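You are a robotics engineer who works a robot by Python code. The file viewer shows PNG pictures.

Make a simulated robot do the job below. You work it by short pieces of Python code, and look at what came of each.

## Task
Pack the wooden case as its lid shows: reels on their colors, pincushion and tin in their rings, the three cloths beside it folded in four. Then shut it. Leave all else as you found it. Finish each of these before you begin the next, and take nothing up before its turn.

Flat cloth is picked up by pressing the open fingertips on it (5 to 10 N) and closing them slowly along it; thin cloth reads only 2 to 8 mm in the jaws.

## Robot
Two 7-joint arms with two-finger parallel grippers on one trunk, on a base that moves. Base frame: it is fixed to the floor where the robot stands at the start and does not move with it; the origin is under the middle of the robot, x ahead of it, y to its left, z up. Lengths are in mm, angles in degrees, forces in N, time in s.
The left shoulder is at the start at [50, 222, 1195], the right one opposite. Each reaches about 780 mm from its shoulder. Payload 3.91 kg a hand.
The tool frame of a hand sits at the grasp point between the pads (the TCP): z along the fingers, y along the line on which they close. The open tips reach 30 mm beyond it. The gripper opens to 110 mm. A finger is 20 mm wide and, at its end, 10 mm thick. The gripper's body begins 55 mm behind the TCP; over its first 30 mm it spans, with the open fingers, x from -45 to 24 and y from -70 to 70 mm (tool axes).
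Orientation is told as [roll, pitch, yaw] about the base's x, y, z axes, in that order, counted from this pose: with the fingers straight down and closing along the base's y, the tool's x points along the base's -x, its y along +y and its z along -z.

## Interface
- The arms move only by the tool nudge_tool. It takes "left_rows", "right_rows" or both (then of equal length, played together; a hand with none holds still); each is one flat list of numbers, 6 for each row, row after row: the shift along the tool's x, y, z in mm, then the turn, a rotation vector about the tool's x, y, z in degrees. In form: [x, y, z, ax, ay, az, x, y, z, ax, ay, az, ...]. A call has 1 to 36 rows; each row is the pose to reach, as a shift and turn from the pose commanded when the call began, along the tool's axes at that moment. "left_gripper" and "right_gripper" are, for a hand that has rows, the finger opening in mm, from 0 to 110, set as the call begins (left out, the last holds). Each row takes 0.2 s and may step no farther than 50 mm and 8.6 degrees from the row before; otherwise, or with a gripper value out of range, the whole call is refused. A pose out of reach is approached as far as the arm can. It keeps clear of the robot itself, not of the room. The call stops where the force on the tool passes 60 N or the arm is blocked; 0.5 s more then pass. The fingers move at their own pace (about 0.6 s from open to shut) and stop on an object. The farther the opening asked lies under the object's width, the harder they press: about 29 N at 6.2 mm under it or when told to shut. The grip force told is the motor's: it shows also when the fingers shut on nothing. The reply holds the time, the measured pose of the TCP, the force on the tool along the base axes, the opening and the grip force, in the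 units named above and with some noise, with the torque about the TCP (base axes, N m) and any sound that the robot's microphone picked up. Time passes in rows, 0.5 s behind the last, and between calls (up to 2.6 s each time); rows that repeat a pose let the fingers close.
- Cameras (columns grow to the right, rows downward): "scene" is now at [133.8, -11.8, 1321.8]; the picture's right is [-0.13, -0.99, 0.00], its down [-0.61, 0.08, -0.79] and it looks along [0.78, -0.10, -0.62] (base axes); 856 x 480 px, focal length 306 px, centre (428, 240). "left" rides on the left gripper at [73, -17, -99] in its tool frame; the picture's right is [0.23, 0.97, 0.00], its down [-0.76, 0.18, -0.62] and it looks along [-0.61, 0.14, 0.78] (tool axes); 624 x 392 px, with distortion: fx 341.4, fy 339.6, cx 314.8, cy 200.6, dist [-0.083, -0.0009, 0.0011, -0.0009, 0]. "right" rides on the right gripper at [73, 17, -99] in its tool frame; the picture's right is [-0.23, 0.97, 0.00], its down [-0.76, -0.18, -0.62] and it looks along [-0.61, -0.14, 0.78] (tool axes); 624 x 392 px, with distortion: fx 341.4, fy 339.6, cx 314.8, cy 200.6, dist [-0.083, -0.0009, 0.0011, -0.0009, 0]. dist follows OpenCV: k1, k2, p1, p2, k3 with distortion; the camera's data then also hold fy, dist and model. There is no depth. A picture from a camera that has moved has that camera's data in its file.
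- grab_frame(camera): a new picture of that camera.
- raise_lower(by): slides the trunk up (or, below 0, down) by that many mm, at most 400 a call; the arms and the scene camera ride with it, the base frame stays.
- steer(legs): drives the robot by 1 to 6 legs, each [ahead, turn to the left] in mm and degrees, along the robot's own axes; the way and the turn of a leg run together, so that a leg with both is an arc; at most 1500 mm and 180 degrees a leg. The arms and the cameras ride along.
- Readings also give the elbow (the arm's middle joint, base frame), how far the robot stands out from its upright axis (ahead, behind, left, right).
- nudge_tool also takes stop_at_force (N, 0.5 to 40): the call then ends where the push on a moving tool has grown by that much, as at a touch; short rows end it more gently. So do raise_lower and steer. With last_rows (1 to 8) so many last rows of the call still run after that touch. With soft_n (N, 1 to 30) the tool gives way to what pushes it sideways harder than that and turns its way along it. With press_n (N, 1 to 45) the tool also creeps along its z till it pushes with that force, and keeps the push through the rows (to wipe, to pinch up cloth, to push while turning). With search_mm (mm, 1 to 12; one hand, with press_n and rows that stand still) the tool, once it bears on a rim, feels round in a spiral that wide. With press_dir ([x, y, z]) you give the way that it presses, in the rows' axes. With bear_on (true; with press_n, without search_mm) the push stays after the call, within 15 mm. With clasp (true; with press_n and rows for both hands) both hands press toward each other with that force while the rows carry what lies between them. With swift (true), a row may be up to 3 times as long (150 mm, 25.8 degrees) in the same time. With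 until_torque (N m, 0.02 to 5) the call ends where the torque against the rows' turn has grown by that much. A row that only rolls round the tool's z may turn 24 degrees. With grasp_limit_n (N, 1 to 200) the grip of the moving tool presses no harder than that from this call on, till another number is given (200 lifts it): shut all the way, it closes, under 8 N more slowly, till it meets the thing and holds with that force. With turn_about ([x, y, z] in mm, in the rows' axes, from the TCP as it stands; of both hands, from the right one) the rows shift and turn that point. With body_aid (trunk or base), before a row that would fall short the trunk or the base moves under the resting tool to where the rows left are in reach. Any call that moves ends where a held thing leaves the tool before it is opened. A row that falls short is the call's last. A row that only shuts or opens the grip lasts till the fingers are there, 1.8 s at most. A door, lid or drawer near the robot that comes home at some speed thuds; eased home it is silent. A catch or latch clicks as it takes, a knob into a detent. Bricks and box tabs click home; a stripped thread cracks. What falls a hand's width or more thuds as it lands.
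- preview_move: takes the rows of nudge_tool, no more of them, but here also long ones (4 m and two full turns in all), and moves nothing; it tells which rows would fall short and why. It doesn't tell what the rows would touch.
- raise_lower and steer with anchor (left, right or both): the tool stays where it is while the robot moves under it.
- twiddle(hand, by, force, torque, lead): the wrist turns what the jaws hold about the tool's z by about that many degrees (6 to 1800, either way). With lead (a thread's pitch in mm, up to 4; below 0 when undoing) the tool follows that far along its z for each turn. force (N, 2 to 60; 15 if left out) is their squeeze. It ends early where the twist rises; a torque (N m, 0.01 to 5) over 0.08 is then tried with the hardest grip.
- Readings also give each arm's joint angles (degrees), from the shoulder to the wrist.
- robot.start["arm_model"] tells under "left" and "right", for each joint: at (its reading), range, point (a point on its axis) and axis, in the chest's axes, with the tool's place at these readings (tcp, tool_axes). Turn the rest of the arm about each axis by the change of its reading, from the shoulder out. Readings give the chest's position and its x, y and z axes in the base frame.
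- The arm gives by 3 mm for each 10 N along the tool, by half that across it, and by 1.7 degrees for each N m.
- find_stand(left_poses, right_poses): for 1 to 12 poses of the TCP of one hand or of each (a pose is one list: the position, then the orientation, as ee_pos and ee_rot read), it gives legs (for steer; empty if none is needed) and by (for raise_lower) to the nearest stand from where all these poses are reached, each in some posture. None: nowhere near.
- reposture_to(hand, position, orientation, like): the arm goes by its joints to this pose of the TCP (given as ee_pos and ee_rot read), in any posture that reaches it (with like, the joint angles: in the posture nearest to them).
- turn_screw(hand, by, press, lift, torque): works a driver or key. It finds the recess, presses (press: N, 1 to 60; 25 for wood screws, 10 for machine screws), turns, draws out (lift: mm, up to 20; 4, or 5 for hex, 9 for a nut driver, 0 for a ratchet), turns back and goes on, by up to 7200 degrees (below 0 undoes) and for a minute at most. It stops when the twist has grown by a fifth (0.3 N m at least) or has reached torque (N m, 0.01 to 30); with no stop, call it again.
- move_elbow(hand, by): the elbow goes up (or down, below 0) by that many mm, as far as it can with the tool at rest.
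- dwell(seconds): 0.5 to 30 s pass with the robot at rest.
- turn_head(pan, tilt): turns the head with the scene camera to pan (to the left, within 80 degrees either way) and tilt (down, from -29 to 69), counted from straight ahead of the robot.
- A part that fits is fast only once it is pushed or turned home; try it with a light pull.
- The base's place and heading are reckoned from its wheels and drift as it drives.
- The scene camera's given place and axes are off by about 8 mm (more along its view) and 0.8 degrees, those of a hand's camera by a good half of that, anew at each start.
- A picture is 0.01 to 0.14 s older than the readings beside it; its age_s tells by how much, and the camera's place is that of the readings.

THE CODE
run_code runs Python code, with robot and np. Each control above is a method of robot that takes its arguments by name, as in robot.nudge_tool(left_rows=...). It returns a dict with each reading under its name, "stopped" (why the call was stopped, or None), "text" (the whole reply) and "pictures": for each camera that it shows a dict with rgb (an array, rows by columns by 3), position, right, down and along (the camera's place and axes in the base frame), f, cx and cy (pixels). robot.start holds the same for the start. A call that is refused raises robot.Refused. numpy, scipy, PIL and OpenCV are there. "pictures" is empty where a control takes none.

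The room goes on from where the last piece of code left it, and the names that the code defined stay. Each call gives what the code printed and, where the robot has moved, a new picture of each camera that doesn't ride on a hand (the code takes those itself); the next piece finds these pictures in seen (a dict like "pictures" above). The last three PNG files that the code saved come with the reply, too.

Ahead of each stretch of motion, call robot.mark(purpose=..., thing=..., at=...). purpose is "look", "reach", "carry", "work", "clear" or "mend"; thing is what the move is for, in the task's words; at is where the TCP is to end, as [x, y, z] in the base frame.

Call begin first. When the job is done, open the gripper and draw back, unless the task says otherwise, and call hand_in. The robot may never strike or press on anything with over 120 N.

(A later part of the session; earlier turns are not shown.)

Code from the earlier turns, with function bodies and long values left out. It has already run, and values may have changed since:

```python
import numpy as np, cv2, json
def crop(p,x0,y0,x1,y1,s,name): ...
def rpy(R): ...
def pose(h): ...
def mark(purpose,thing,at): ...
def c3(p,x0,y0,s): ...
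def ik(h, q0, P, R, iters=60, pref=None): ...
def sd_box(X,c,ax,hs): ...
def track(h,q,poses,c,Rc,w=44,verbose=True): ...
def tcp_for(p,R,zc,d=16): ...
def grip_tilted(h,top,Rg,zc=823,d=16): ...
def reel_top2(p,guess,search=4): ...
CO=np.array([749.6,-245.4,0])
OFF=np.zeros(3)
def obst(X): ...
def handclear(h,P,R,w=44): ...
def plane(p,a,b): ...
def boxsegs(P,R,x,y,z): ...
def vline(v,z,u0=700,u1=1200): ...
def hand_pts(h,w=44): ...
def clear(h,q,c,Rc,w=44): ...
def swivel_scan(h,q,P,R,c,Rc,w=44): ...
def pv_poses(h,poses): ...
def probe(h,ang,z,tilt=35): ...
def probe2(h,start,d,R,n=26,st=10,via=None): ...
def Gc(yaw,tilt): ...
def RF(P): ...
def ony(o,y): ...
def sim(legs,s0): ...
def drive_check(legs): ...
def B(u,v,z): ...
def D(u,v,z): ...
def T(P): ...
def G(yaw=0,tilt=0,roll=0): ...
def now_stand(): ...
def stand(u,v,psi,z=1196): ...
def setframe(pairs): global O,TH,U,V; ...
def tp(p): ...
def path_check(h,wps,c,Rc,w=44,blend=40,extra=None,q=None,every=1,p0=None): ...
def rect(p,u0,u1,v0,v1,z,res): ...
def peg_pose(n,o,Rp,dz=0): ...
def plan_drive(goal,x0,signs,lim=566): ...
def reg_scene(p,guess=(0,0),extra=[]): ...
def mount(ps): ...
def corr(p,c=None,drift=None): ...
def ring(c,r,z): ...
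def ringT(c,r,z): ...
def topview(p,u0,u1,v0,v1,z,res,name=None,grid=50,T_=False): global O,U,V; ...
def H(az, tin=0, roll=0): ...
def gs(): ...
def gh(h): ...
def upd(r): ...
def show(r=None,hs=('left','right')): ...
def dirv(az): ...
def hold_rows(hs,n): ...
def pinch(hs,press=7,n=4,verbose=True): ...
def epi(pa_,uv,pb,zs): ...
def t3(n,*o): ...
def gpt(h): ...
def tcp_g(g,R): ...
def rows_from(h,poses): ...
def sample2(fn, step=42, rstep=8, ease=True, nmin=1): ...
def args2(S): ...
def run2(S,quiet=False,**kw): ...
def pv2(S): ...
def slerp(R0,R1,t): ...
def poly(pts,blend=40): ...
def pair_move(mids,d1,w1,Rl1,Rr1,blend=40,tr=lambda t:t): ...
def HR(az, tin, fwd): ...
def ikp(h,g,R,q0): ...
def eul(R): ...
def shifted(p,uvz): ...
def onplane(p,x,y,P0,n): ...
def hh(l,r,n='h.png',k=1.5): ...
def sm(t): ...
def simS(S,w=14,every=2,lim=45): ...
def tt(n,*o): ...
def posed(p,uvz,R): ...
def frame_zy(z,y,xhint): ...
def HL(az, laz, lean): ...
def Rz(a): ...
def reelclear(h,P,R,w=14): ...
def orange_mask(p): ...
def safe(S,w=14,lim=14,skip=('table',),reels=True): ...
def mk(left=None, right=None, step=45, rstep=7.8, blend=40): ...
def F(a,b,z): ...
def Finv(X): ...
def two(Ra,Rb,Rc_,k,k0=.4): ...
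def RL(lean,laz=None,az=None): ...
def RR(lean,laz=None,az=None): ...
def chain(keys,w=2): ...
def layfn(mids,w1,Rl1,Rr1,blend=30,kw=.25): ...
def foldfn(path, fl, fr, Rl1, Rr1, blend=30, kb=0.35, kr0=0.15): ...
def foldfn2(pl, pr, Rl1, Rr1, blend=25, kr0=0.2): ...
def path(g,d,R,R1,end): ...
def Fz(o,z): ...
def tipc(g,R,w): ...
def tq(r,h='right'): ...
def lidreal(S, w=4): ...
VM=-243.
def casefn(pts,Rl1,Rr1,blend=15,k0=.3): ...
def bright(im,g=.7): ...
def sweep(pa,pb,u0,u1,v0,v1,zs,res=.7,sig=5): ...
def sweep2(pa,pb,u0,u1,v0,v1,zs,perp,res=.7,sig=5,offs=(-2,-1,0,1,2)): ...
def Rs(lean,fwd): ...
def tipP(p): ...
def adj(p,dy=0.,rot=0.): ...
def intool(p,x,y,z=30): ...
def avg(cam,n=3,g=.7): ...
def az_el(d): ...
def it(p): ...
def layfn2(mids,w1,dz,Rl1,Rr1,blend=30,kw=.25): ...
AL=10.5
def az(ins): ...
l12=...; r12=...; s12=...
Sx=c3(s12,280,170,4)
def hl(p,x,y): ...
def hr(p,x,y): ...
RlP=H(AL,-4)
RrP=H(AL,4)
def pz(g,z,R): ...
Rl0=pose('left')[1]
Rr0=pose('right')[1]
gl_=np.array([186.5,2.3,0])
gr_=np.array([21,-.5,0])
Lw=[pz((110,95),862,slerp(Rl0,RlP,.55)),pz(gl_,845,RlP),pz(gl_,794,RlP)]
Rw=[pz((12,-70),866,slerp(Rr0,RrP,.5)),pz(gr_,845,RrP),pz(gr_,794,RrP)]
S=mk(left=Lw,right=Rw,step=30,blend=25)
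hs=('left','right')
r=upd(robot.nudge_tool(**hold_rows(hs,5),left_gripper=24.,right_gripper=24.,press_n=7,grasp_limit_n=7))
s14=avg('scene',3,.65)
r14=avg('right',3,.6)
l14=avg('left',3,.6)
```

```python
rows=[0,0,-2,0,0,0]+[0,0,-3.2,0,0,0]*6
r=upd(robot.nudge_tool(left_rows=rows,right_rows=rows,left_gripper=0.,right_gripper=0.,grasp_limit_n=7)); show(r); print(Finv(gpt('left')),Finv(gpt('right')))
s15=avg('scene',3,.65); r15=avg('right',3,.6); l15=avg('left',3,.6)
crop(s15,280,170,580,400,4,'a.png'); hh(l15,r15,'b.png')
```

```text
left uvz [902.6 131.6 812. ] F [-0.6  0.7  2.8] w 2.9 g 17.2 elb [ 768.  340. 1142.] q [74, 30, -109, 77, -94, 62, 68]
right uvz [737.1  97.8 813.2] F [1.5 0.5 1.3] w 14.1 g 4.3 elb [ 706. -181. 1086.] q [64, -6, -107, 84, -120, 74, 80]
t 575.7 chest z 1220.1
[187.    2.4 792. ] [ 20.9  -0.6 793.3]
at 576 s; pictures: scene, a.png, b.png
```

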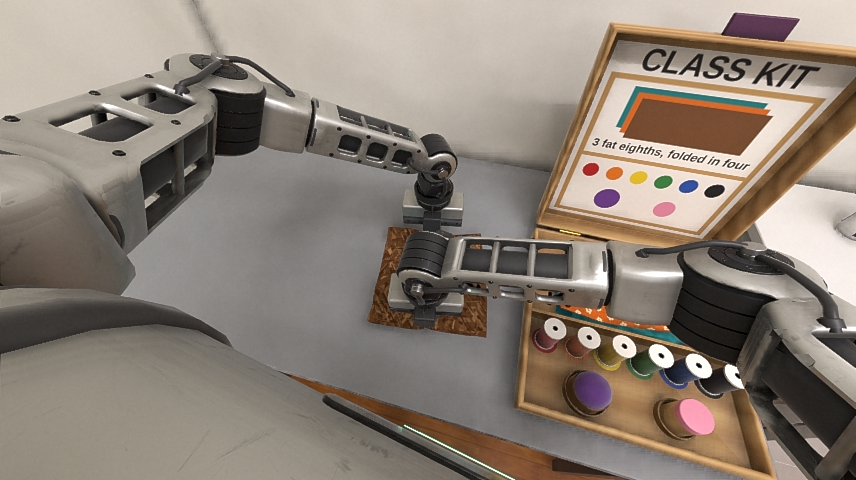

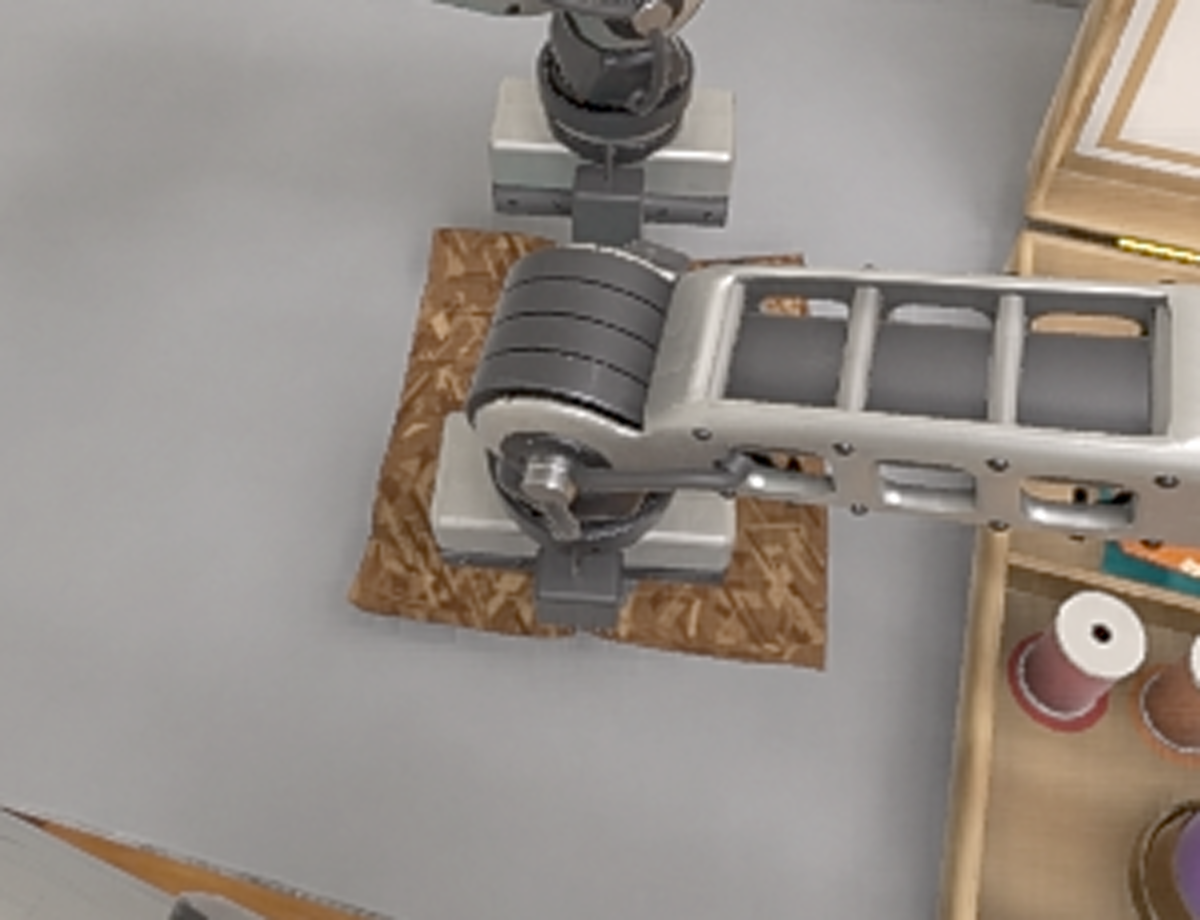

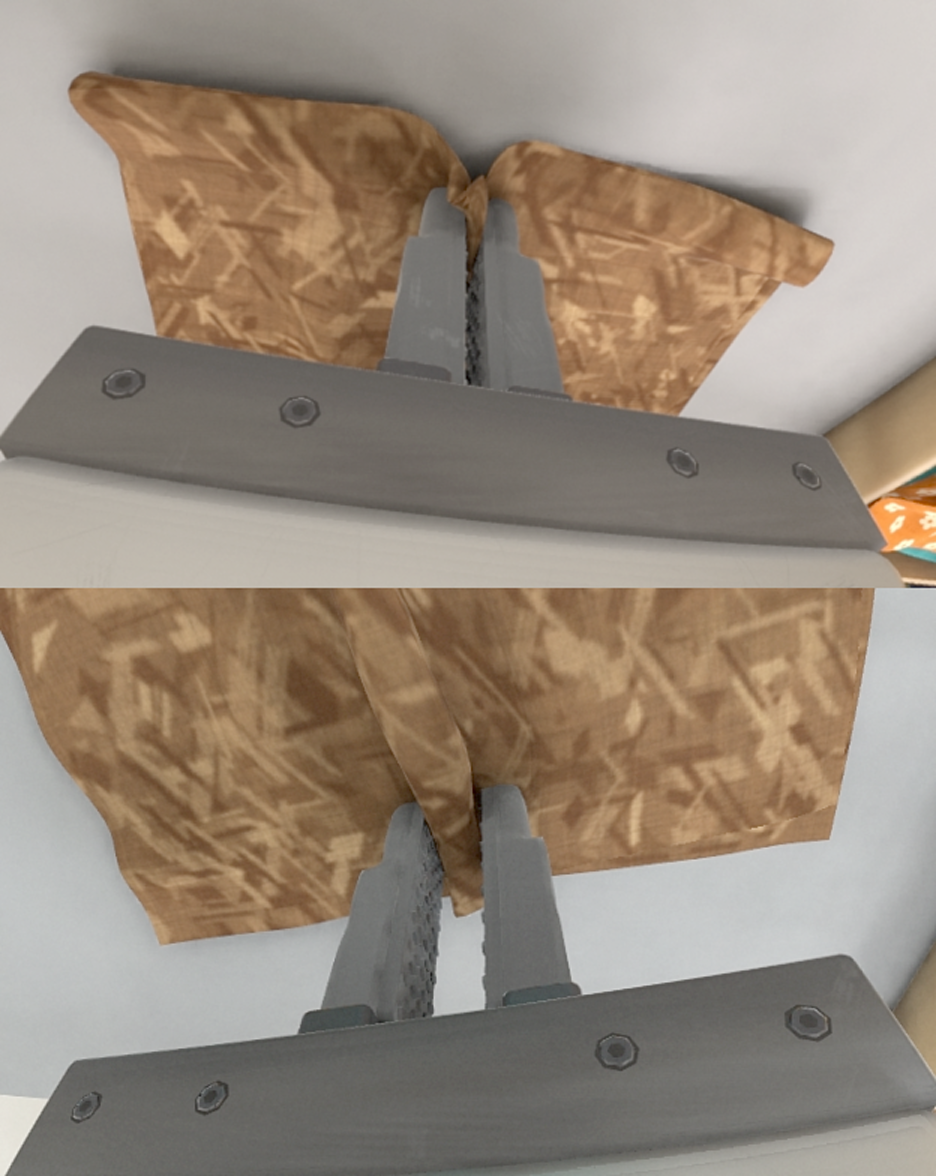

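```python
r=upd(robot.nudge_tool(**hold_rows(hs,4),left_gripper=0.,right_gripper=0.,grasp_limit_n=15)); show(r); print(Finv(gpt('left')),Finv(gpt('right')))
s16=avg('scene',3,.65); r16=avg('right',3,.6); l16=avg('left',3,.6)
crop(s16,280,170,580,400,4,'a.png'); hh(l16,r16,'b.png')
```

```text
left uvz [902.8 131.5 812. ] F [-1.5  0.9  3.6] w 2.9 g 15.1 elb [ 768.  340. 1142.] q [74, 30, -109, 77, -94, 62, 68]
right uvz [737.3  97.8 812.8] F [1.8 0.6 3.1] w 12.8 g 13.9 elb [ 706. -181. 1085.] q [64, -6, -107, 84, -119, 74, 80]
t 576.6 chest z 1220.1
[187.1   2.3 792. ] [ 21.   -0.6 792.8]
at 577 s; pictures: scene, a.png, b.png
```

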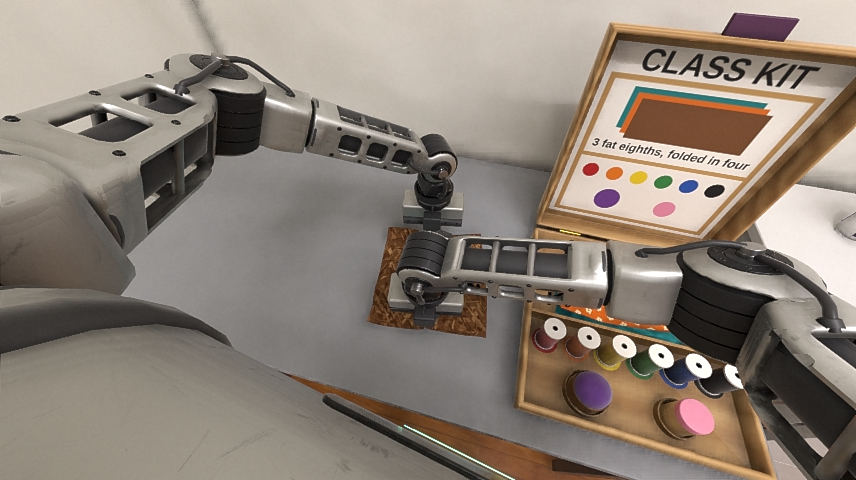

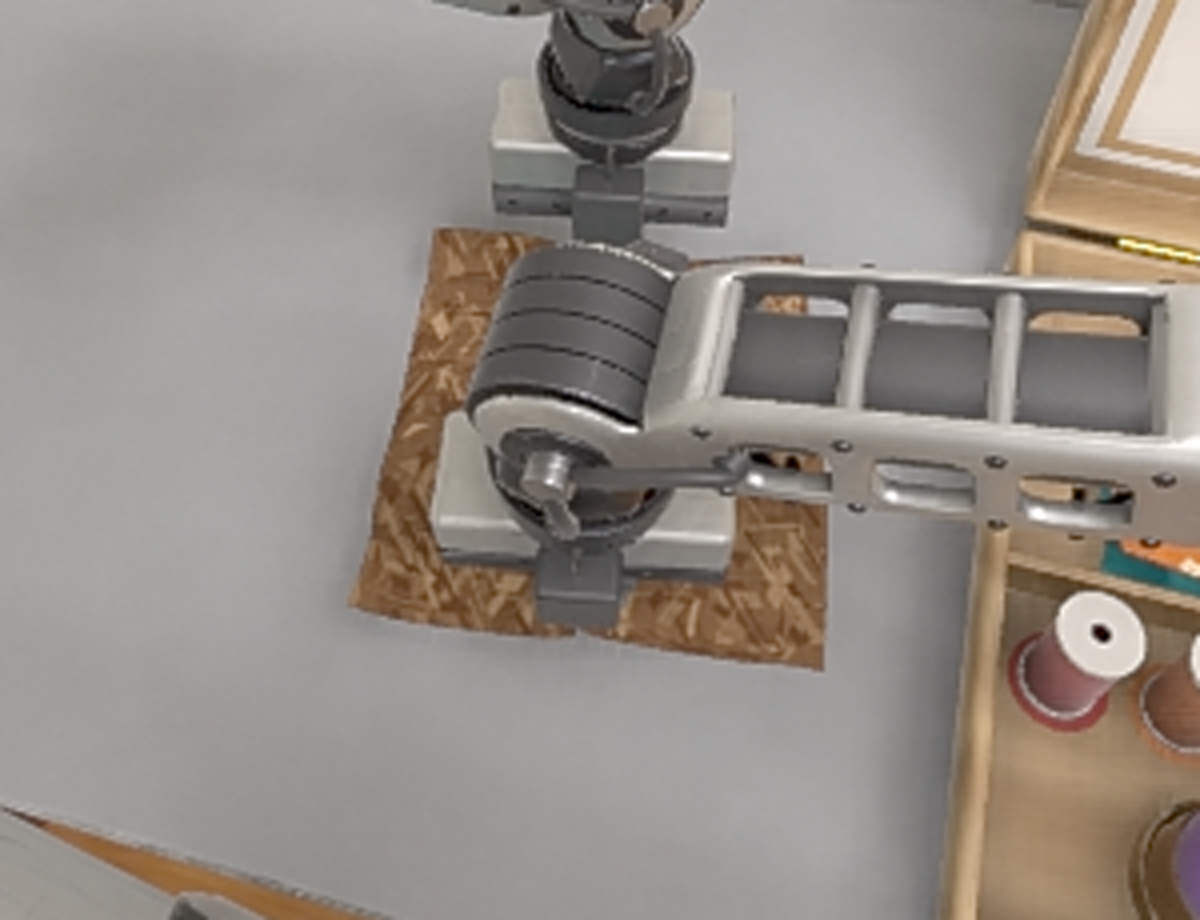

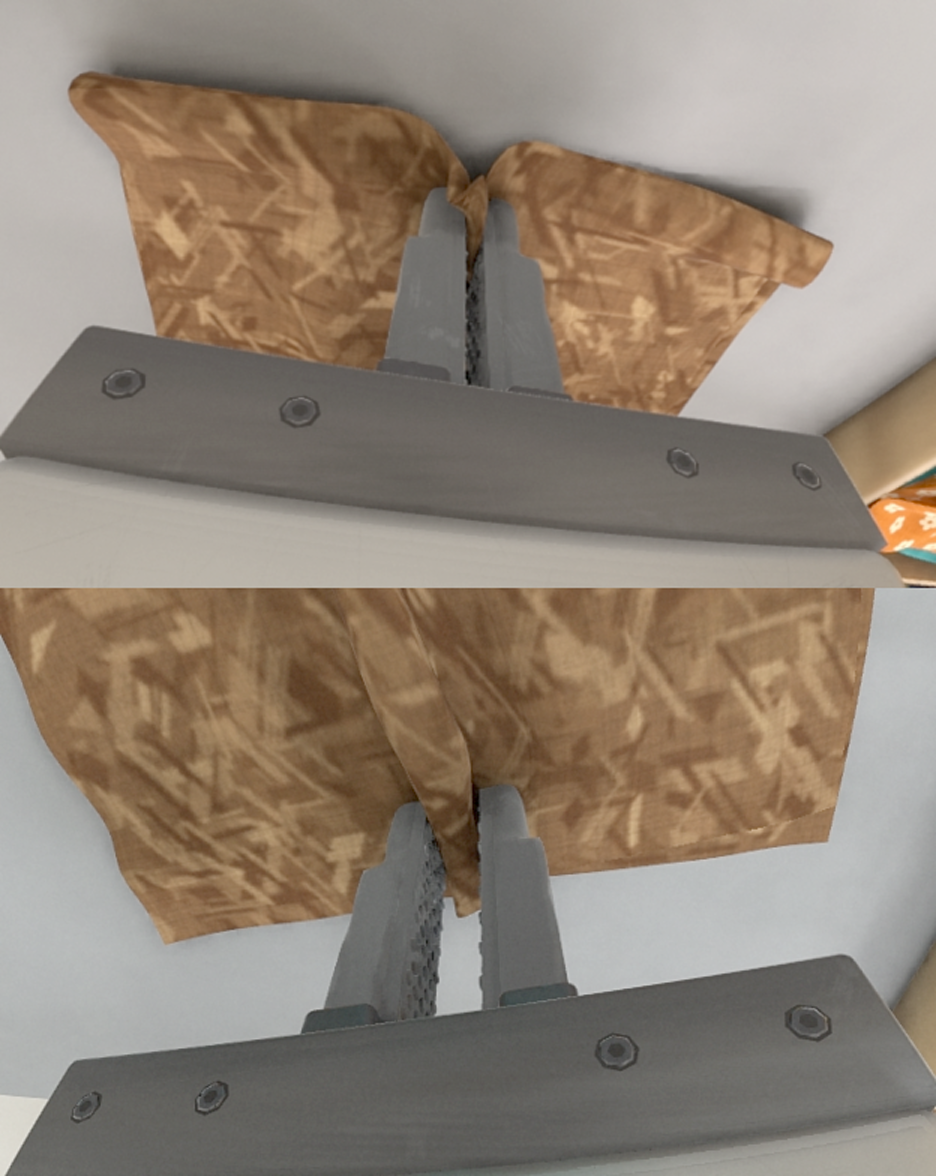

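```python
r16=avg('right',6,.55); s16=avg('scene',6,.6)
crop(r16,220,60,400,260,5,'a.png'); crop(s16,390,295,460,345,14,'b.png')
```

```text
at 577 s; pictures: a.png, b.png
```

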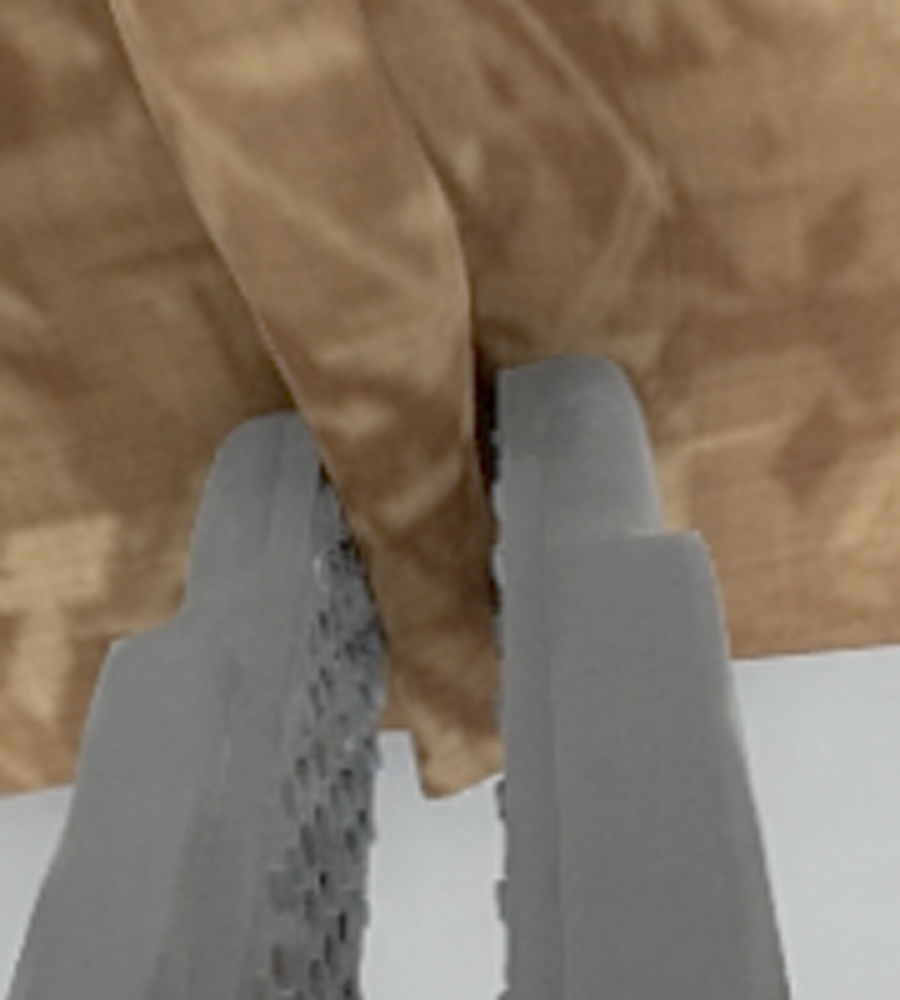

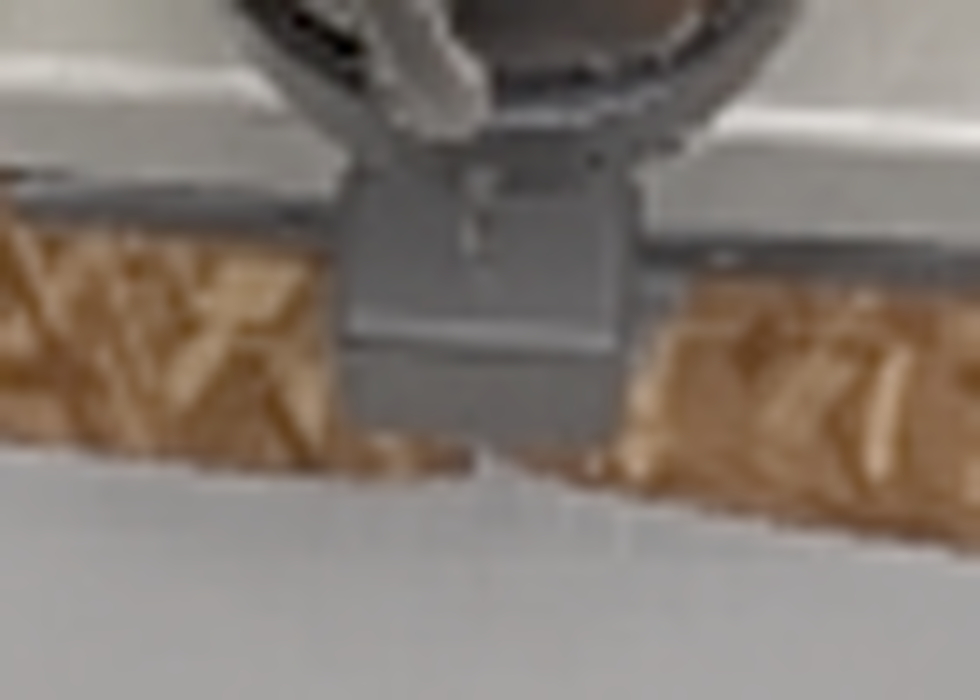

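```python
S=mk(left=[(pose('left')[0]+[0,0,18],pose('left')[1])],right=[(pose('right')[0]+[0,0,18],pose('right')[1])],step=7)
mark('work','brown cloth',pose('left')[0]+[0,0,150])
run2(S); print(Finv(gpt('left')),Finv(gpt('right')))
s17=avg('scene',3,.65); r17=avg('right',3,.6); l17=avg('left',3,.6)
crop(s17,280,170,580,400,4,'a.png'); hh(l17,r17,'b.png')
```

```text
left uvz [902.6 131.8 828.9] F [-0.7 -0.7 -2.6] w 2.9 g 14.8 elb [ 769.  345. 1151.] q [76, 31, -108, 80, -94, 64, 68]
right uvz [737.2  97.7 830.8] F [ 0.3  1.4 -0.3] w 3.2 g 13.9 elb [ 710. -184. 1093.] q [66, -6, -105, 86, -118, 76, 81]
t 577.6 chest z 1220.0
[187.    2.6 808.9] [ 20.9  -0.7 810.8]
at 578 s; pictures: scene, a.png, b.png
```

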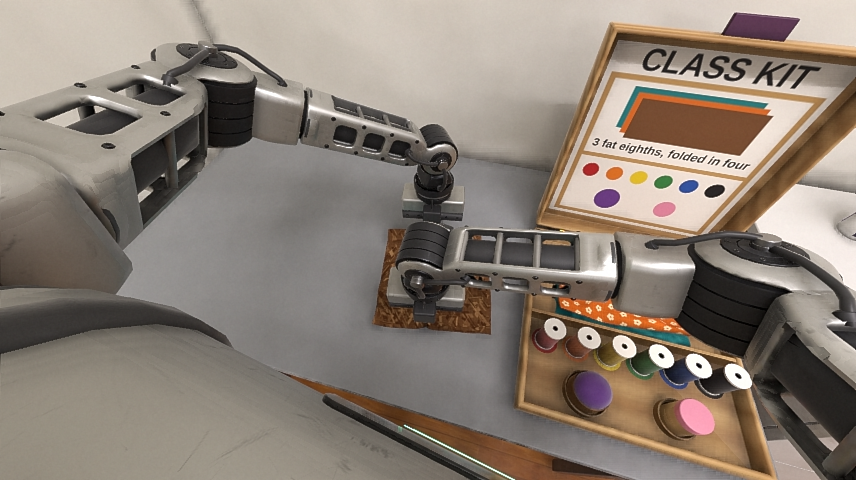

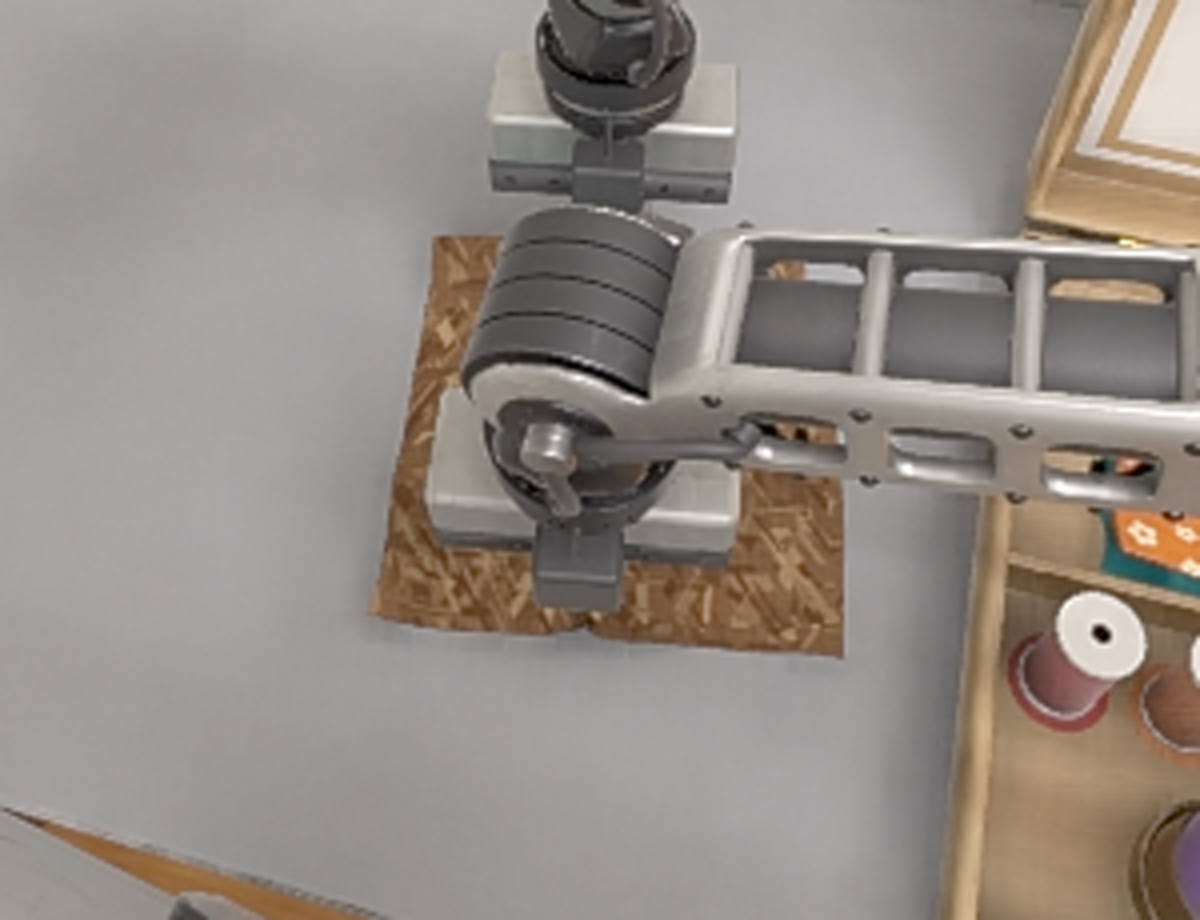

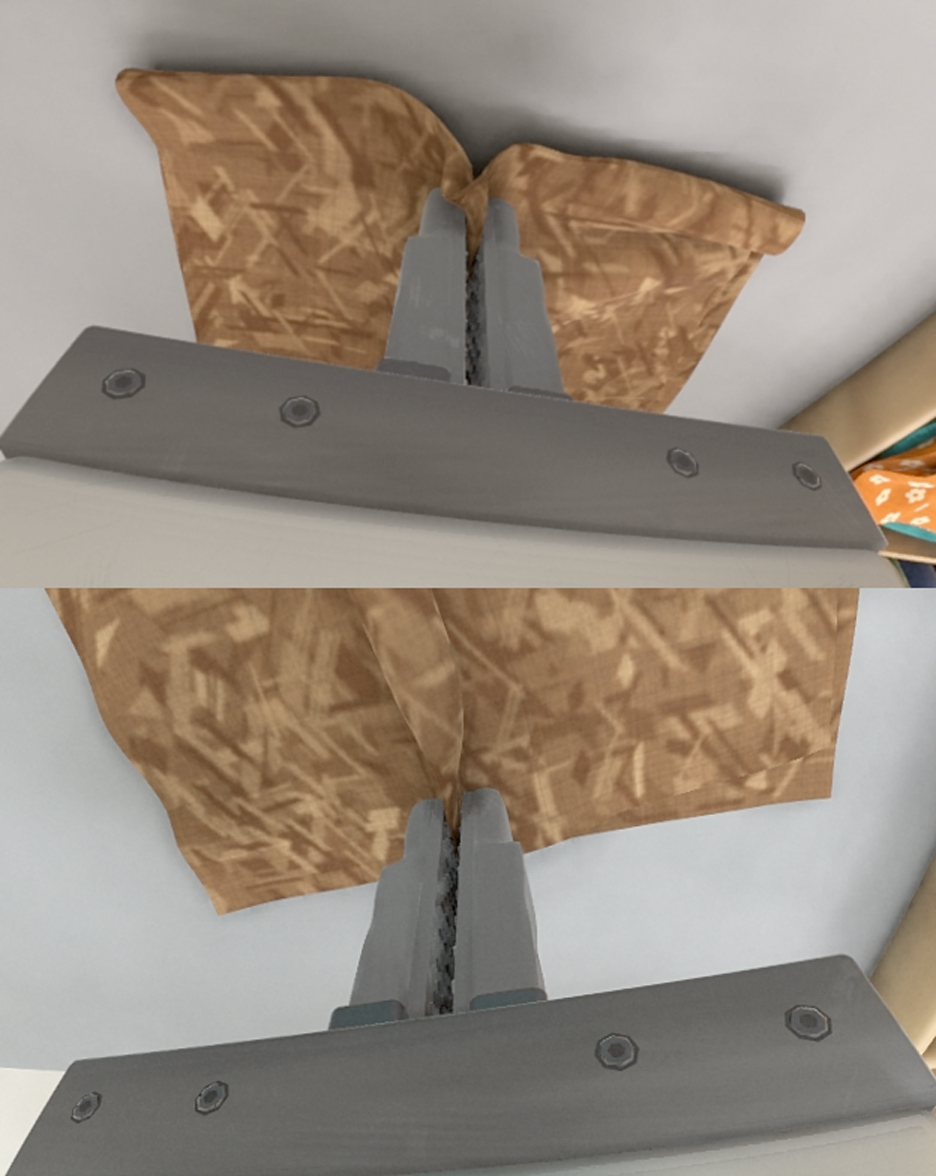

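```python
s17=avg('scene',6,.6); r17=avg('right',5,.55); l17=avg('left',5,.55)
Sx=c3(s17,280,170,4)
print('NL',Finv(tt('',Sx(371,615),hr(r17,218,913))),'NR low',Finv(tt('',Sx(843,657),hr(r17,832,797))),'NR top',Fz(hr(r17,832,748),784))
print('FL',Finv(tt('',Sx(434,237),hl(l17,118,75))),'FR',[Fz(hl(l17,804,215),z) for z in(783,790,797)])
print('before: NL',Fz(hr(r16,167,943),783),'NR',Fz(hr(r16,829,842),782),'FL',Fz(hl(l16,70,82),788),'FR',Fz(hl(l16,832,247),790))
print('at 24: NL',Fz(hr(r14,163,967),783),'NR',Fz(hr(r14,812,854),782),'FL',Fz(hl(l14,35,92),788),'FR',Fz(hl(l14,830,228),788))
crop(s17,360,290,500,345,9,'a.png'); crop(r17,120,0,600,260,2.6,'b.png'); crop(l17,60,20,560,240,2.5,'c.png')
```

```text
[699.6 188.7 788.7] [0.7, 0.7]
 [737.7 -19.9 784. ] [0.9, 0.9]
NL [ -0.9  95.6 788.7] NR low [  -1.4 -116.4  784. ] NR top [  15.4 -113.2]
 [905.4 230.7 795.2] [0.1, 0.1]
FL [209.1  99.4 795.2] FR [array([ 206., -109.]), array([ 209.1, -102.6]), array([212.2, -96.3])]
before: NL [ -1.7 111.9] NR [  -6.9 -106.7] FL [209.9 105.8] FR [ 209.2 -103.6]
at 24: NL [ -9.9 119.6] NR [  -9.  -101.2] FL [205.6 115.7] FR [ 214.2 -100.6]
at 578 s; pictures: a.png, b.png, c.png
```

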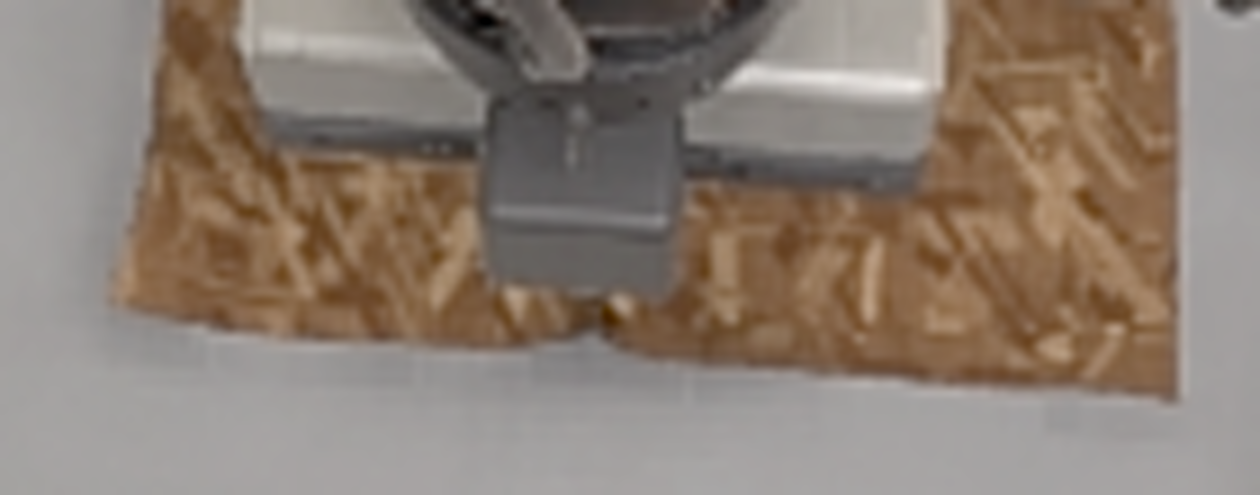

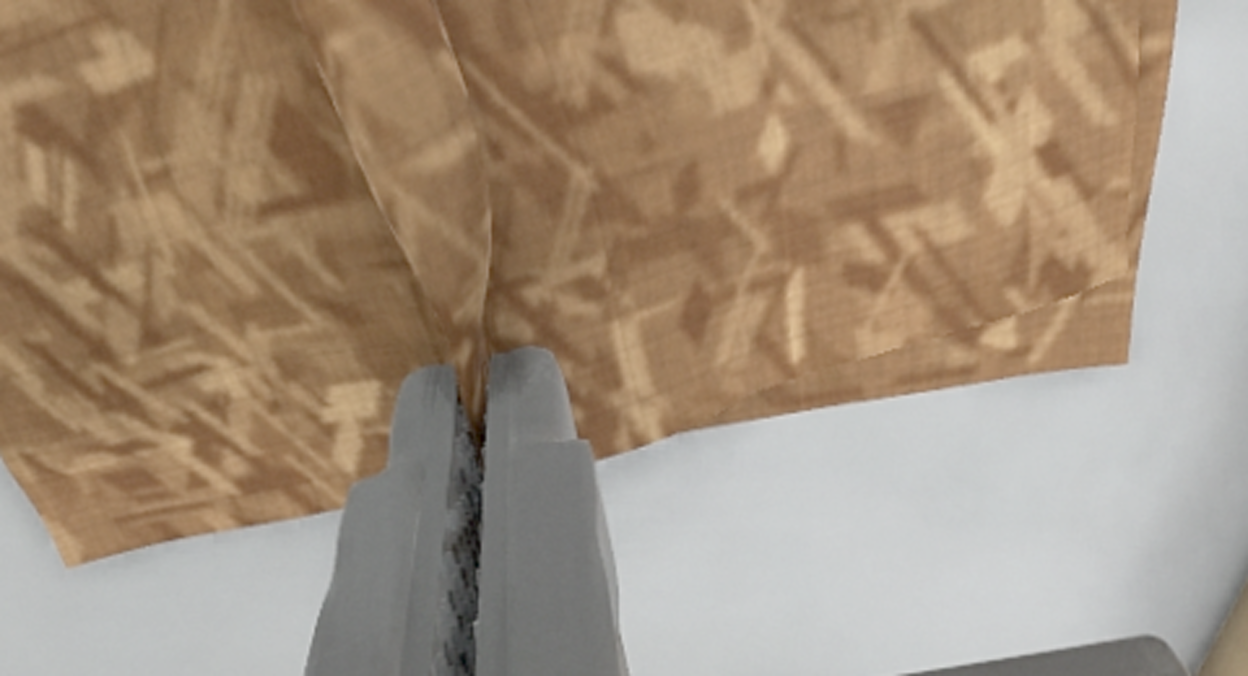

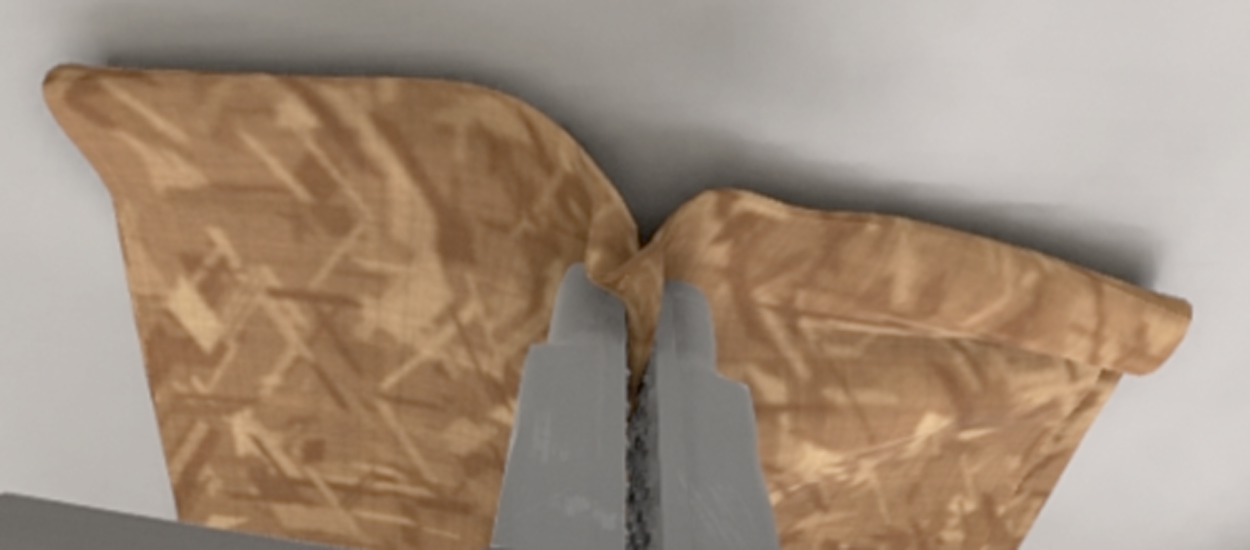

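```python
gl,gr=gpt('left'),gpt('right'); Rl,Rr=pose('left')[1],pose('right')[1]
S=mk(left=[(tcp_g([gl[0],gl[1],948],Rl),Rl)],right=[(tcp_g([gr[0],gr[1],948],Rr),Rr)],step=16)
if pv2(S) and safe(S,w=4):
    mark('work','brown cloth',S['left'][-1][0]); run2(S); print(Finv(gpt('left')),Finv(gpt('right')))
    s18=avg('scene',4,.65); r18=avg('right',3,.6); l18=avg('left',3,.6)
    crop(s18,280,170,580,400,4,'a.png'); hh(l18,r18,'b.png')
```

```text
10 rows: every row is in reach
clearance {('left', 'table'): (27, 0), ('right', 'table'): (29, 0)}
left uvz [902.5 131.6 967.5] F [-1.   1.3 -3. ] w 2.9 g 14.7 elb [ 765.  374. 1217.] q [90, 38, -102, 92, -86, 79, 72]
right uvz [738.1  97.8 967.5] F [ 0.5 -1.  -2. ] w 3.2 g 13.3 elb [ 733. -193. 1159.] q [78, -4, -92, 98, -106, 90, 85]
t 580.2 chest z 1220.0
[186.8   2.4 947.5] [ 21.8  -0.8 947.5]
at 580 s; pictures: scene, a.png, b.png
```

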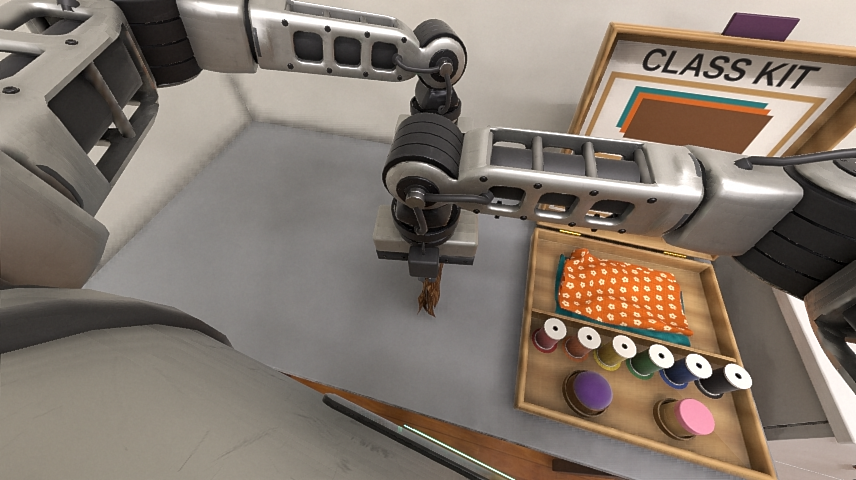

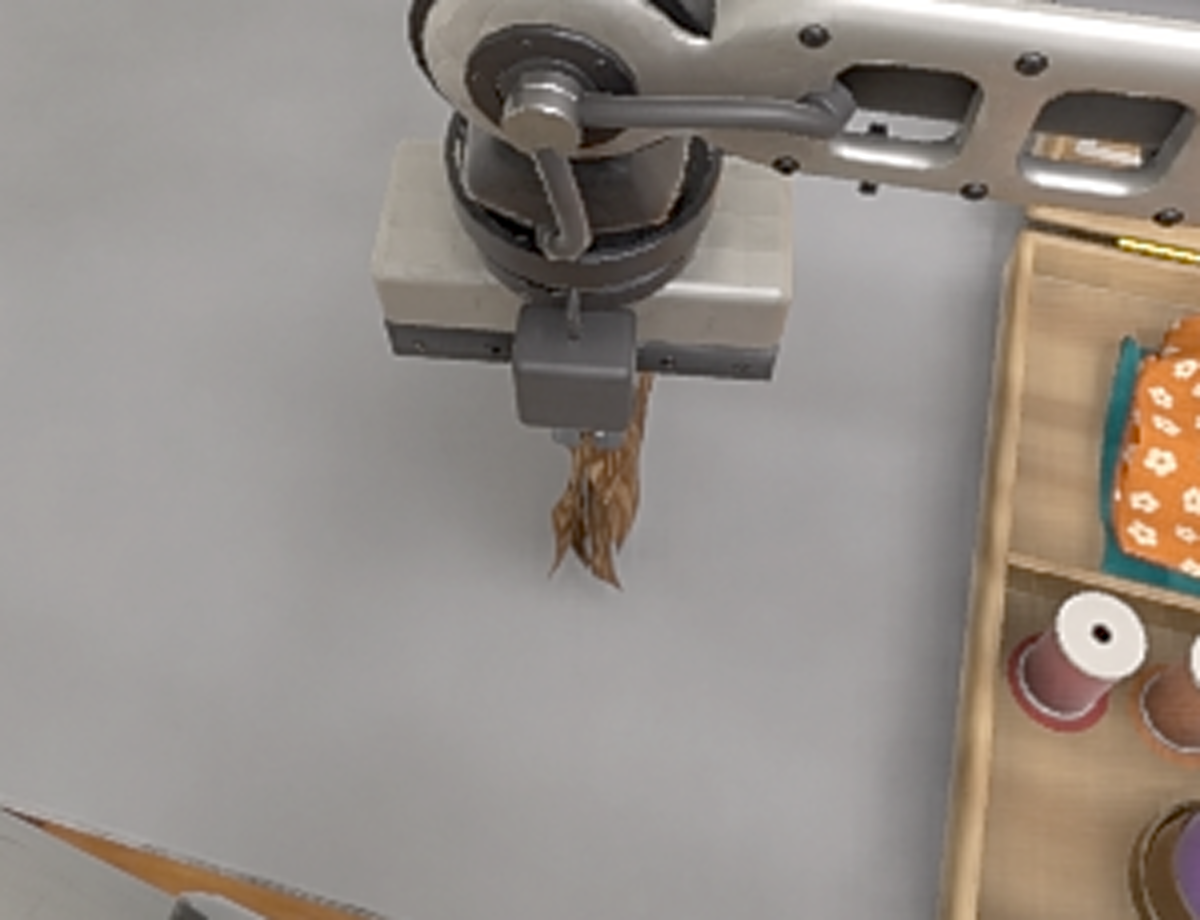

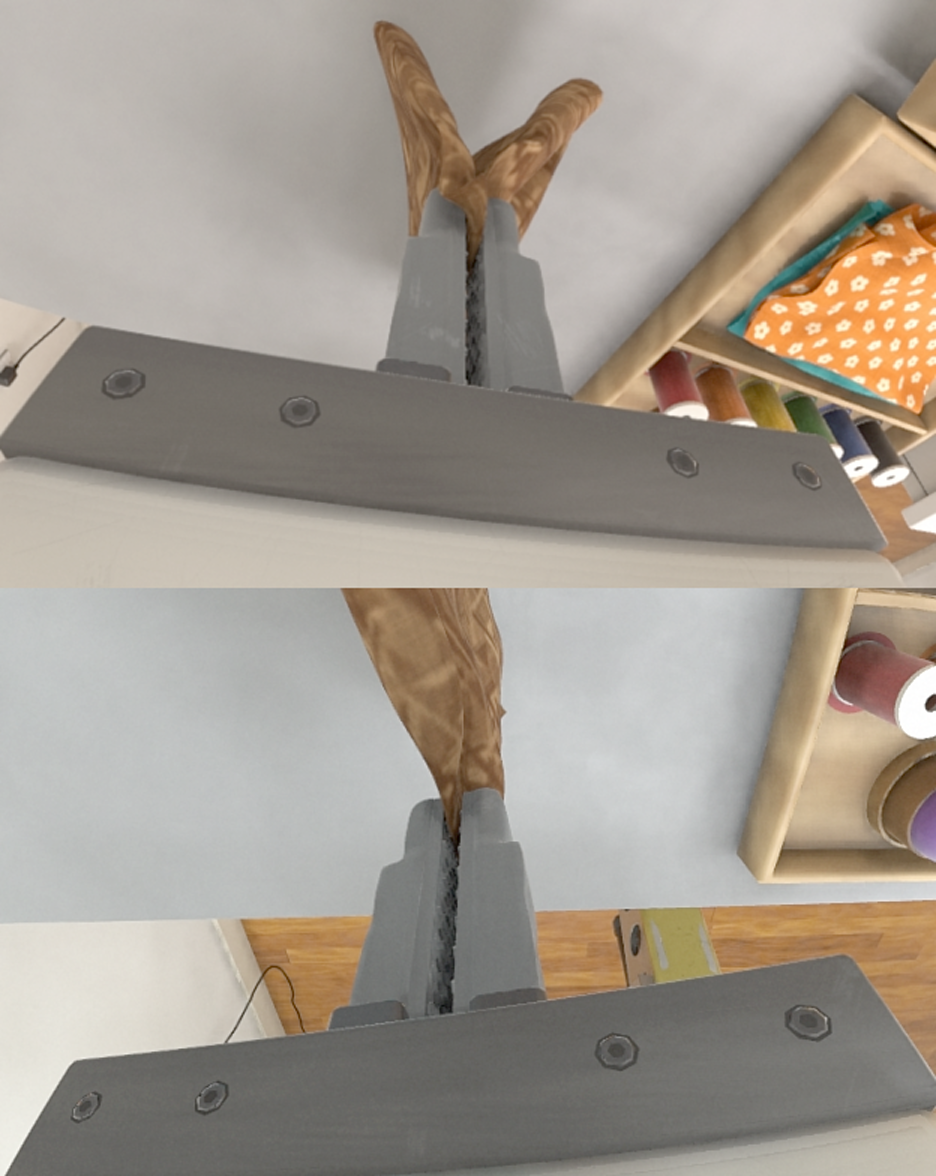

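```python
print(VM,OFF,CO)
w=np.linalg.norm(gpt('left')-gpt('right')); print(w)
fn=pair_move([(838,90,990),(878,-60,1004),(962,-242,982)],[0,1,0],w,HR(74,-8,22),HR(90,5,22),blend=60,tr=lambda t:sm(t/.85))
S=sample2(fn,step=30)
simS(S,4,3); print(pv2(S),safe(S,w=4,skip=('table','lid','case')),lidreal(S))
```

```text
-243.0 [0. 0. 0.] [ 749.6 -245.4    0. ]
165.0691267686654
left 0 [908, 125, 980] [91, 36, -101, 91, -85, 80, 72] 0.0 {}
left 3 [924, 87, 1014] [94, 31, -99, 87, -84, 80, 83] 0.0 {}
left 6 [922, 50, 1019] [95, 29, -99, 90, -88, 75, 105] 0.0 {}
left 9 [915, 8, 1020] [95, 24, -100, 93, -95, 71, 131] 0.0 {}
left 12 [915, -49, 1014] [94, 14, -101, 89, -103, 70, 153] 0.0 {}
left 15 [940, -125, 1005] [91, -2, -100, 67, -103, 69, 153] 0.0 {'lid': (36, 120)}
left 17 [955, -157, 1001] [90, -11, -99, 52, -101, 69, 147] 0.0 {'lid': (21, 105)}
right 0 [744, 90, 980] [80, -3, -91, 99, -104, 91, 84] 0.0 {}
right 3 [771, 16, 1014] [85, 10, -88, 108, -102, 93, 66] 0.0 {}
right 6 [801, -67, 1019] [87, 26, -90, 115, -105, 89, 38] 0.0 {}
right 9 [844, -145, 1020] [88, 40, -92, 114, -108, 80, 3] 0.0 {}
right 12 [896, -217, 1014] [88, 48, -93, 105, -106, 70, -33] 0.0 {}
right 15 [940, -294, 1004] [86, 51, -92, 89, -100, 64, -58] 0.0 {'lid': (42, 131)}
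right 17 [955, -326, 1000] [85, 51, -91, 82, -97, 63, -66] 0.0 {'lid': (27, 116)}
18 rows: every row is in reach
clearance {('left', 'lid'): (21, 17), ('right', 'lid'): (27, 17)}
True True {'left': 44.1, 'right': 53.3}
at 580 s; pictures: scene
```

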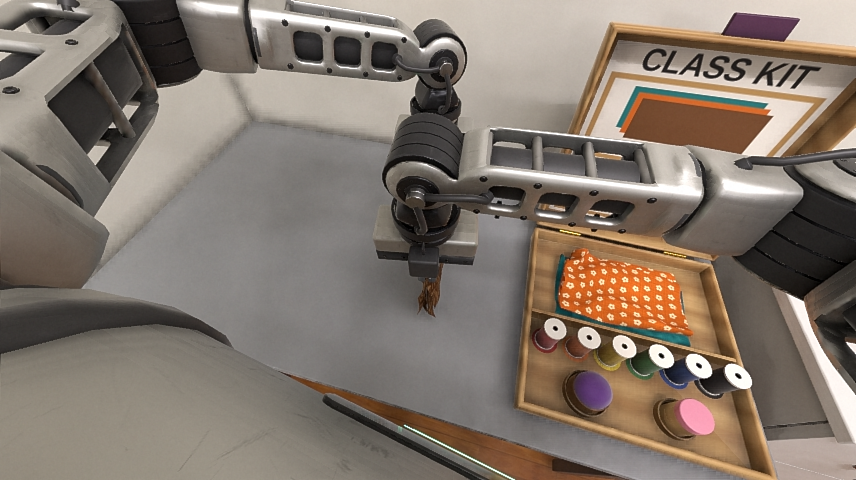

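```python
if safe(S,w=4) and min(lidreal(S).values())>20:
    mark('carry','brown cloth',S['left'][-1][0]); run2(S); print(gpt('left'),gpt('right'))
    s19=avg('scene',4,.65); r19=avg('right',3,.6); l19=avg('left',3,.6)
    crop(s19,500,100,800,400,4,'a.png'); hh(l19,r19,'b.png')
```

```text
clearance {('left', 'lid'): (21, 17), ('right', 'lid'): (27, 17)}
left uvz [ 954.  -157.1  999.6] F [ 0.6  1.1 -2. ] w 2.9 g 14.6 elb [ 775.  131. 1215.] q [90, -11, -100, 52, -101, 68, 147]
right uvz [ 953.6 -326.1 1001.2] F [ 1.2 -0.6  0. ] w 3.2 g 13.0 elb [ 613. -442. 1200.] q [84, 51, -90, 83, -98, 64, -65]
t 584.3 chest z 1219.7
[ 960.8 -159.7  981. ] [ 961.1 -324.5  982.7]
at 585 s; pictures: scene, a.png, b.png
```

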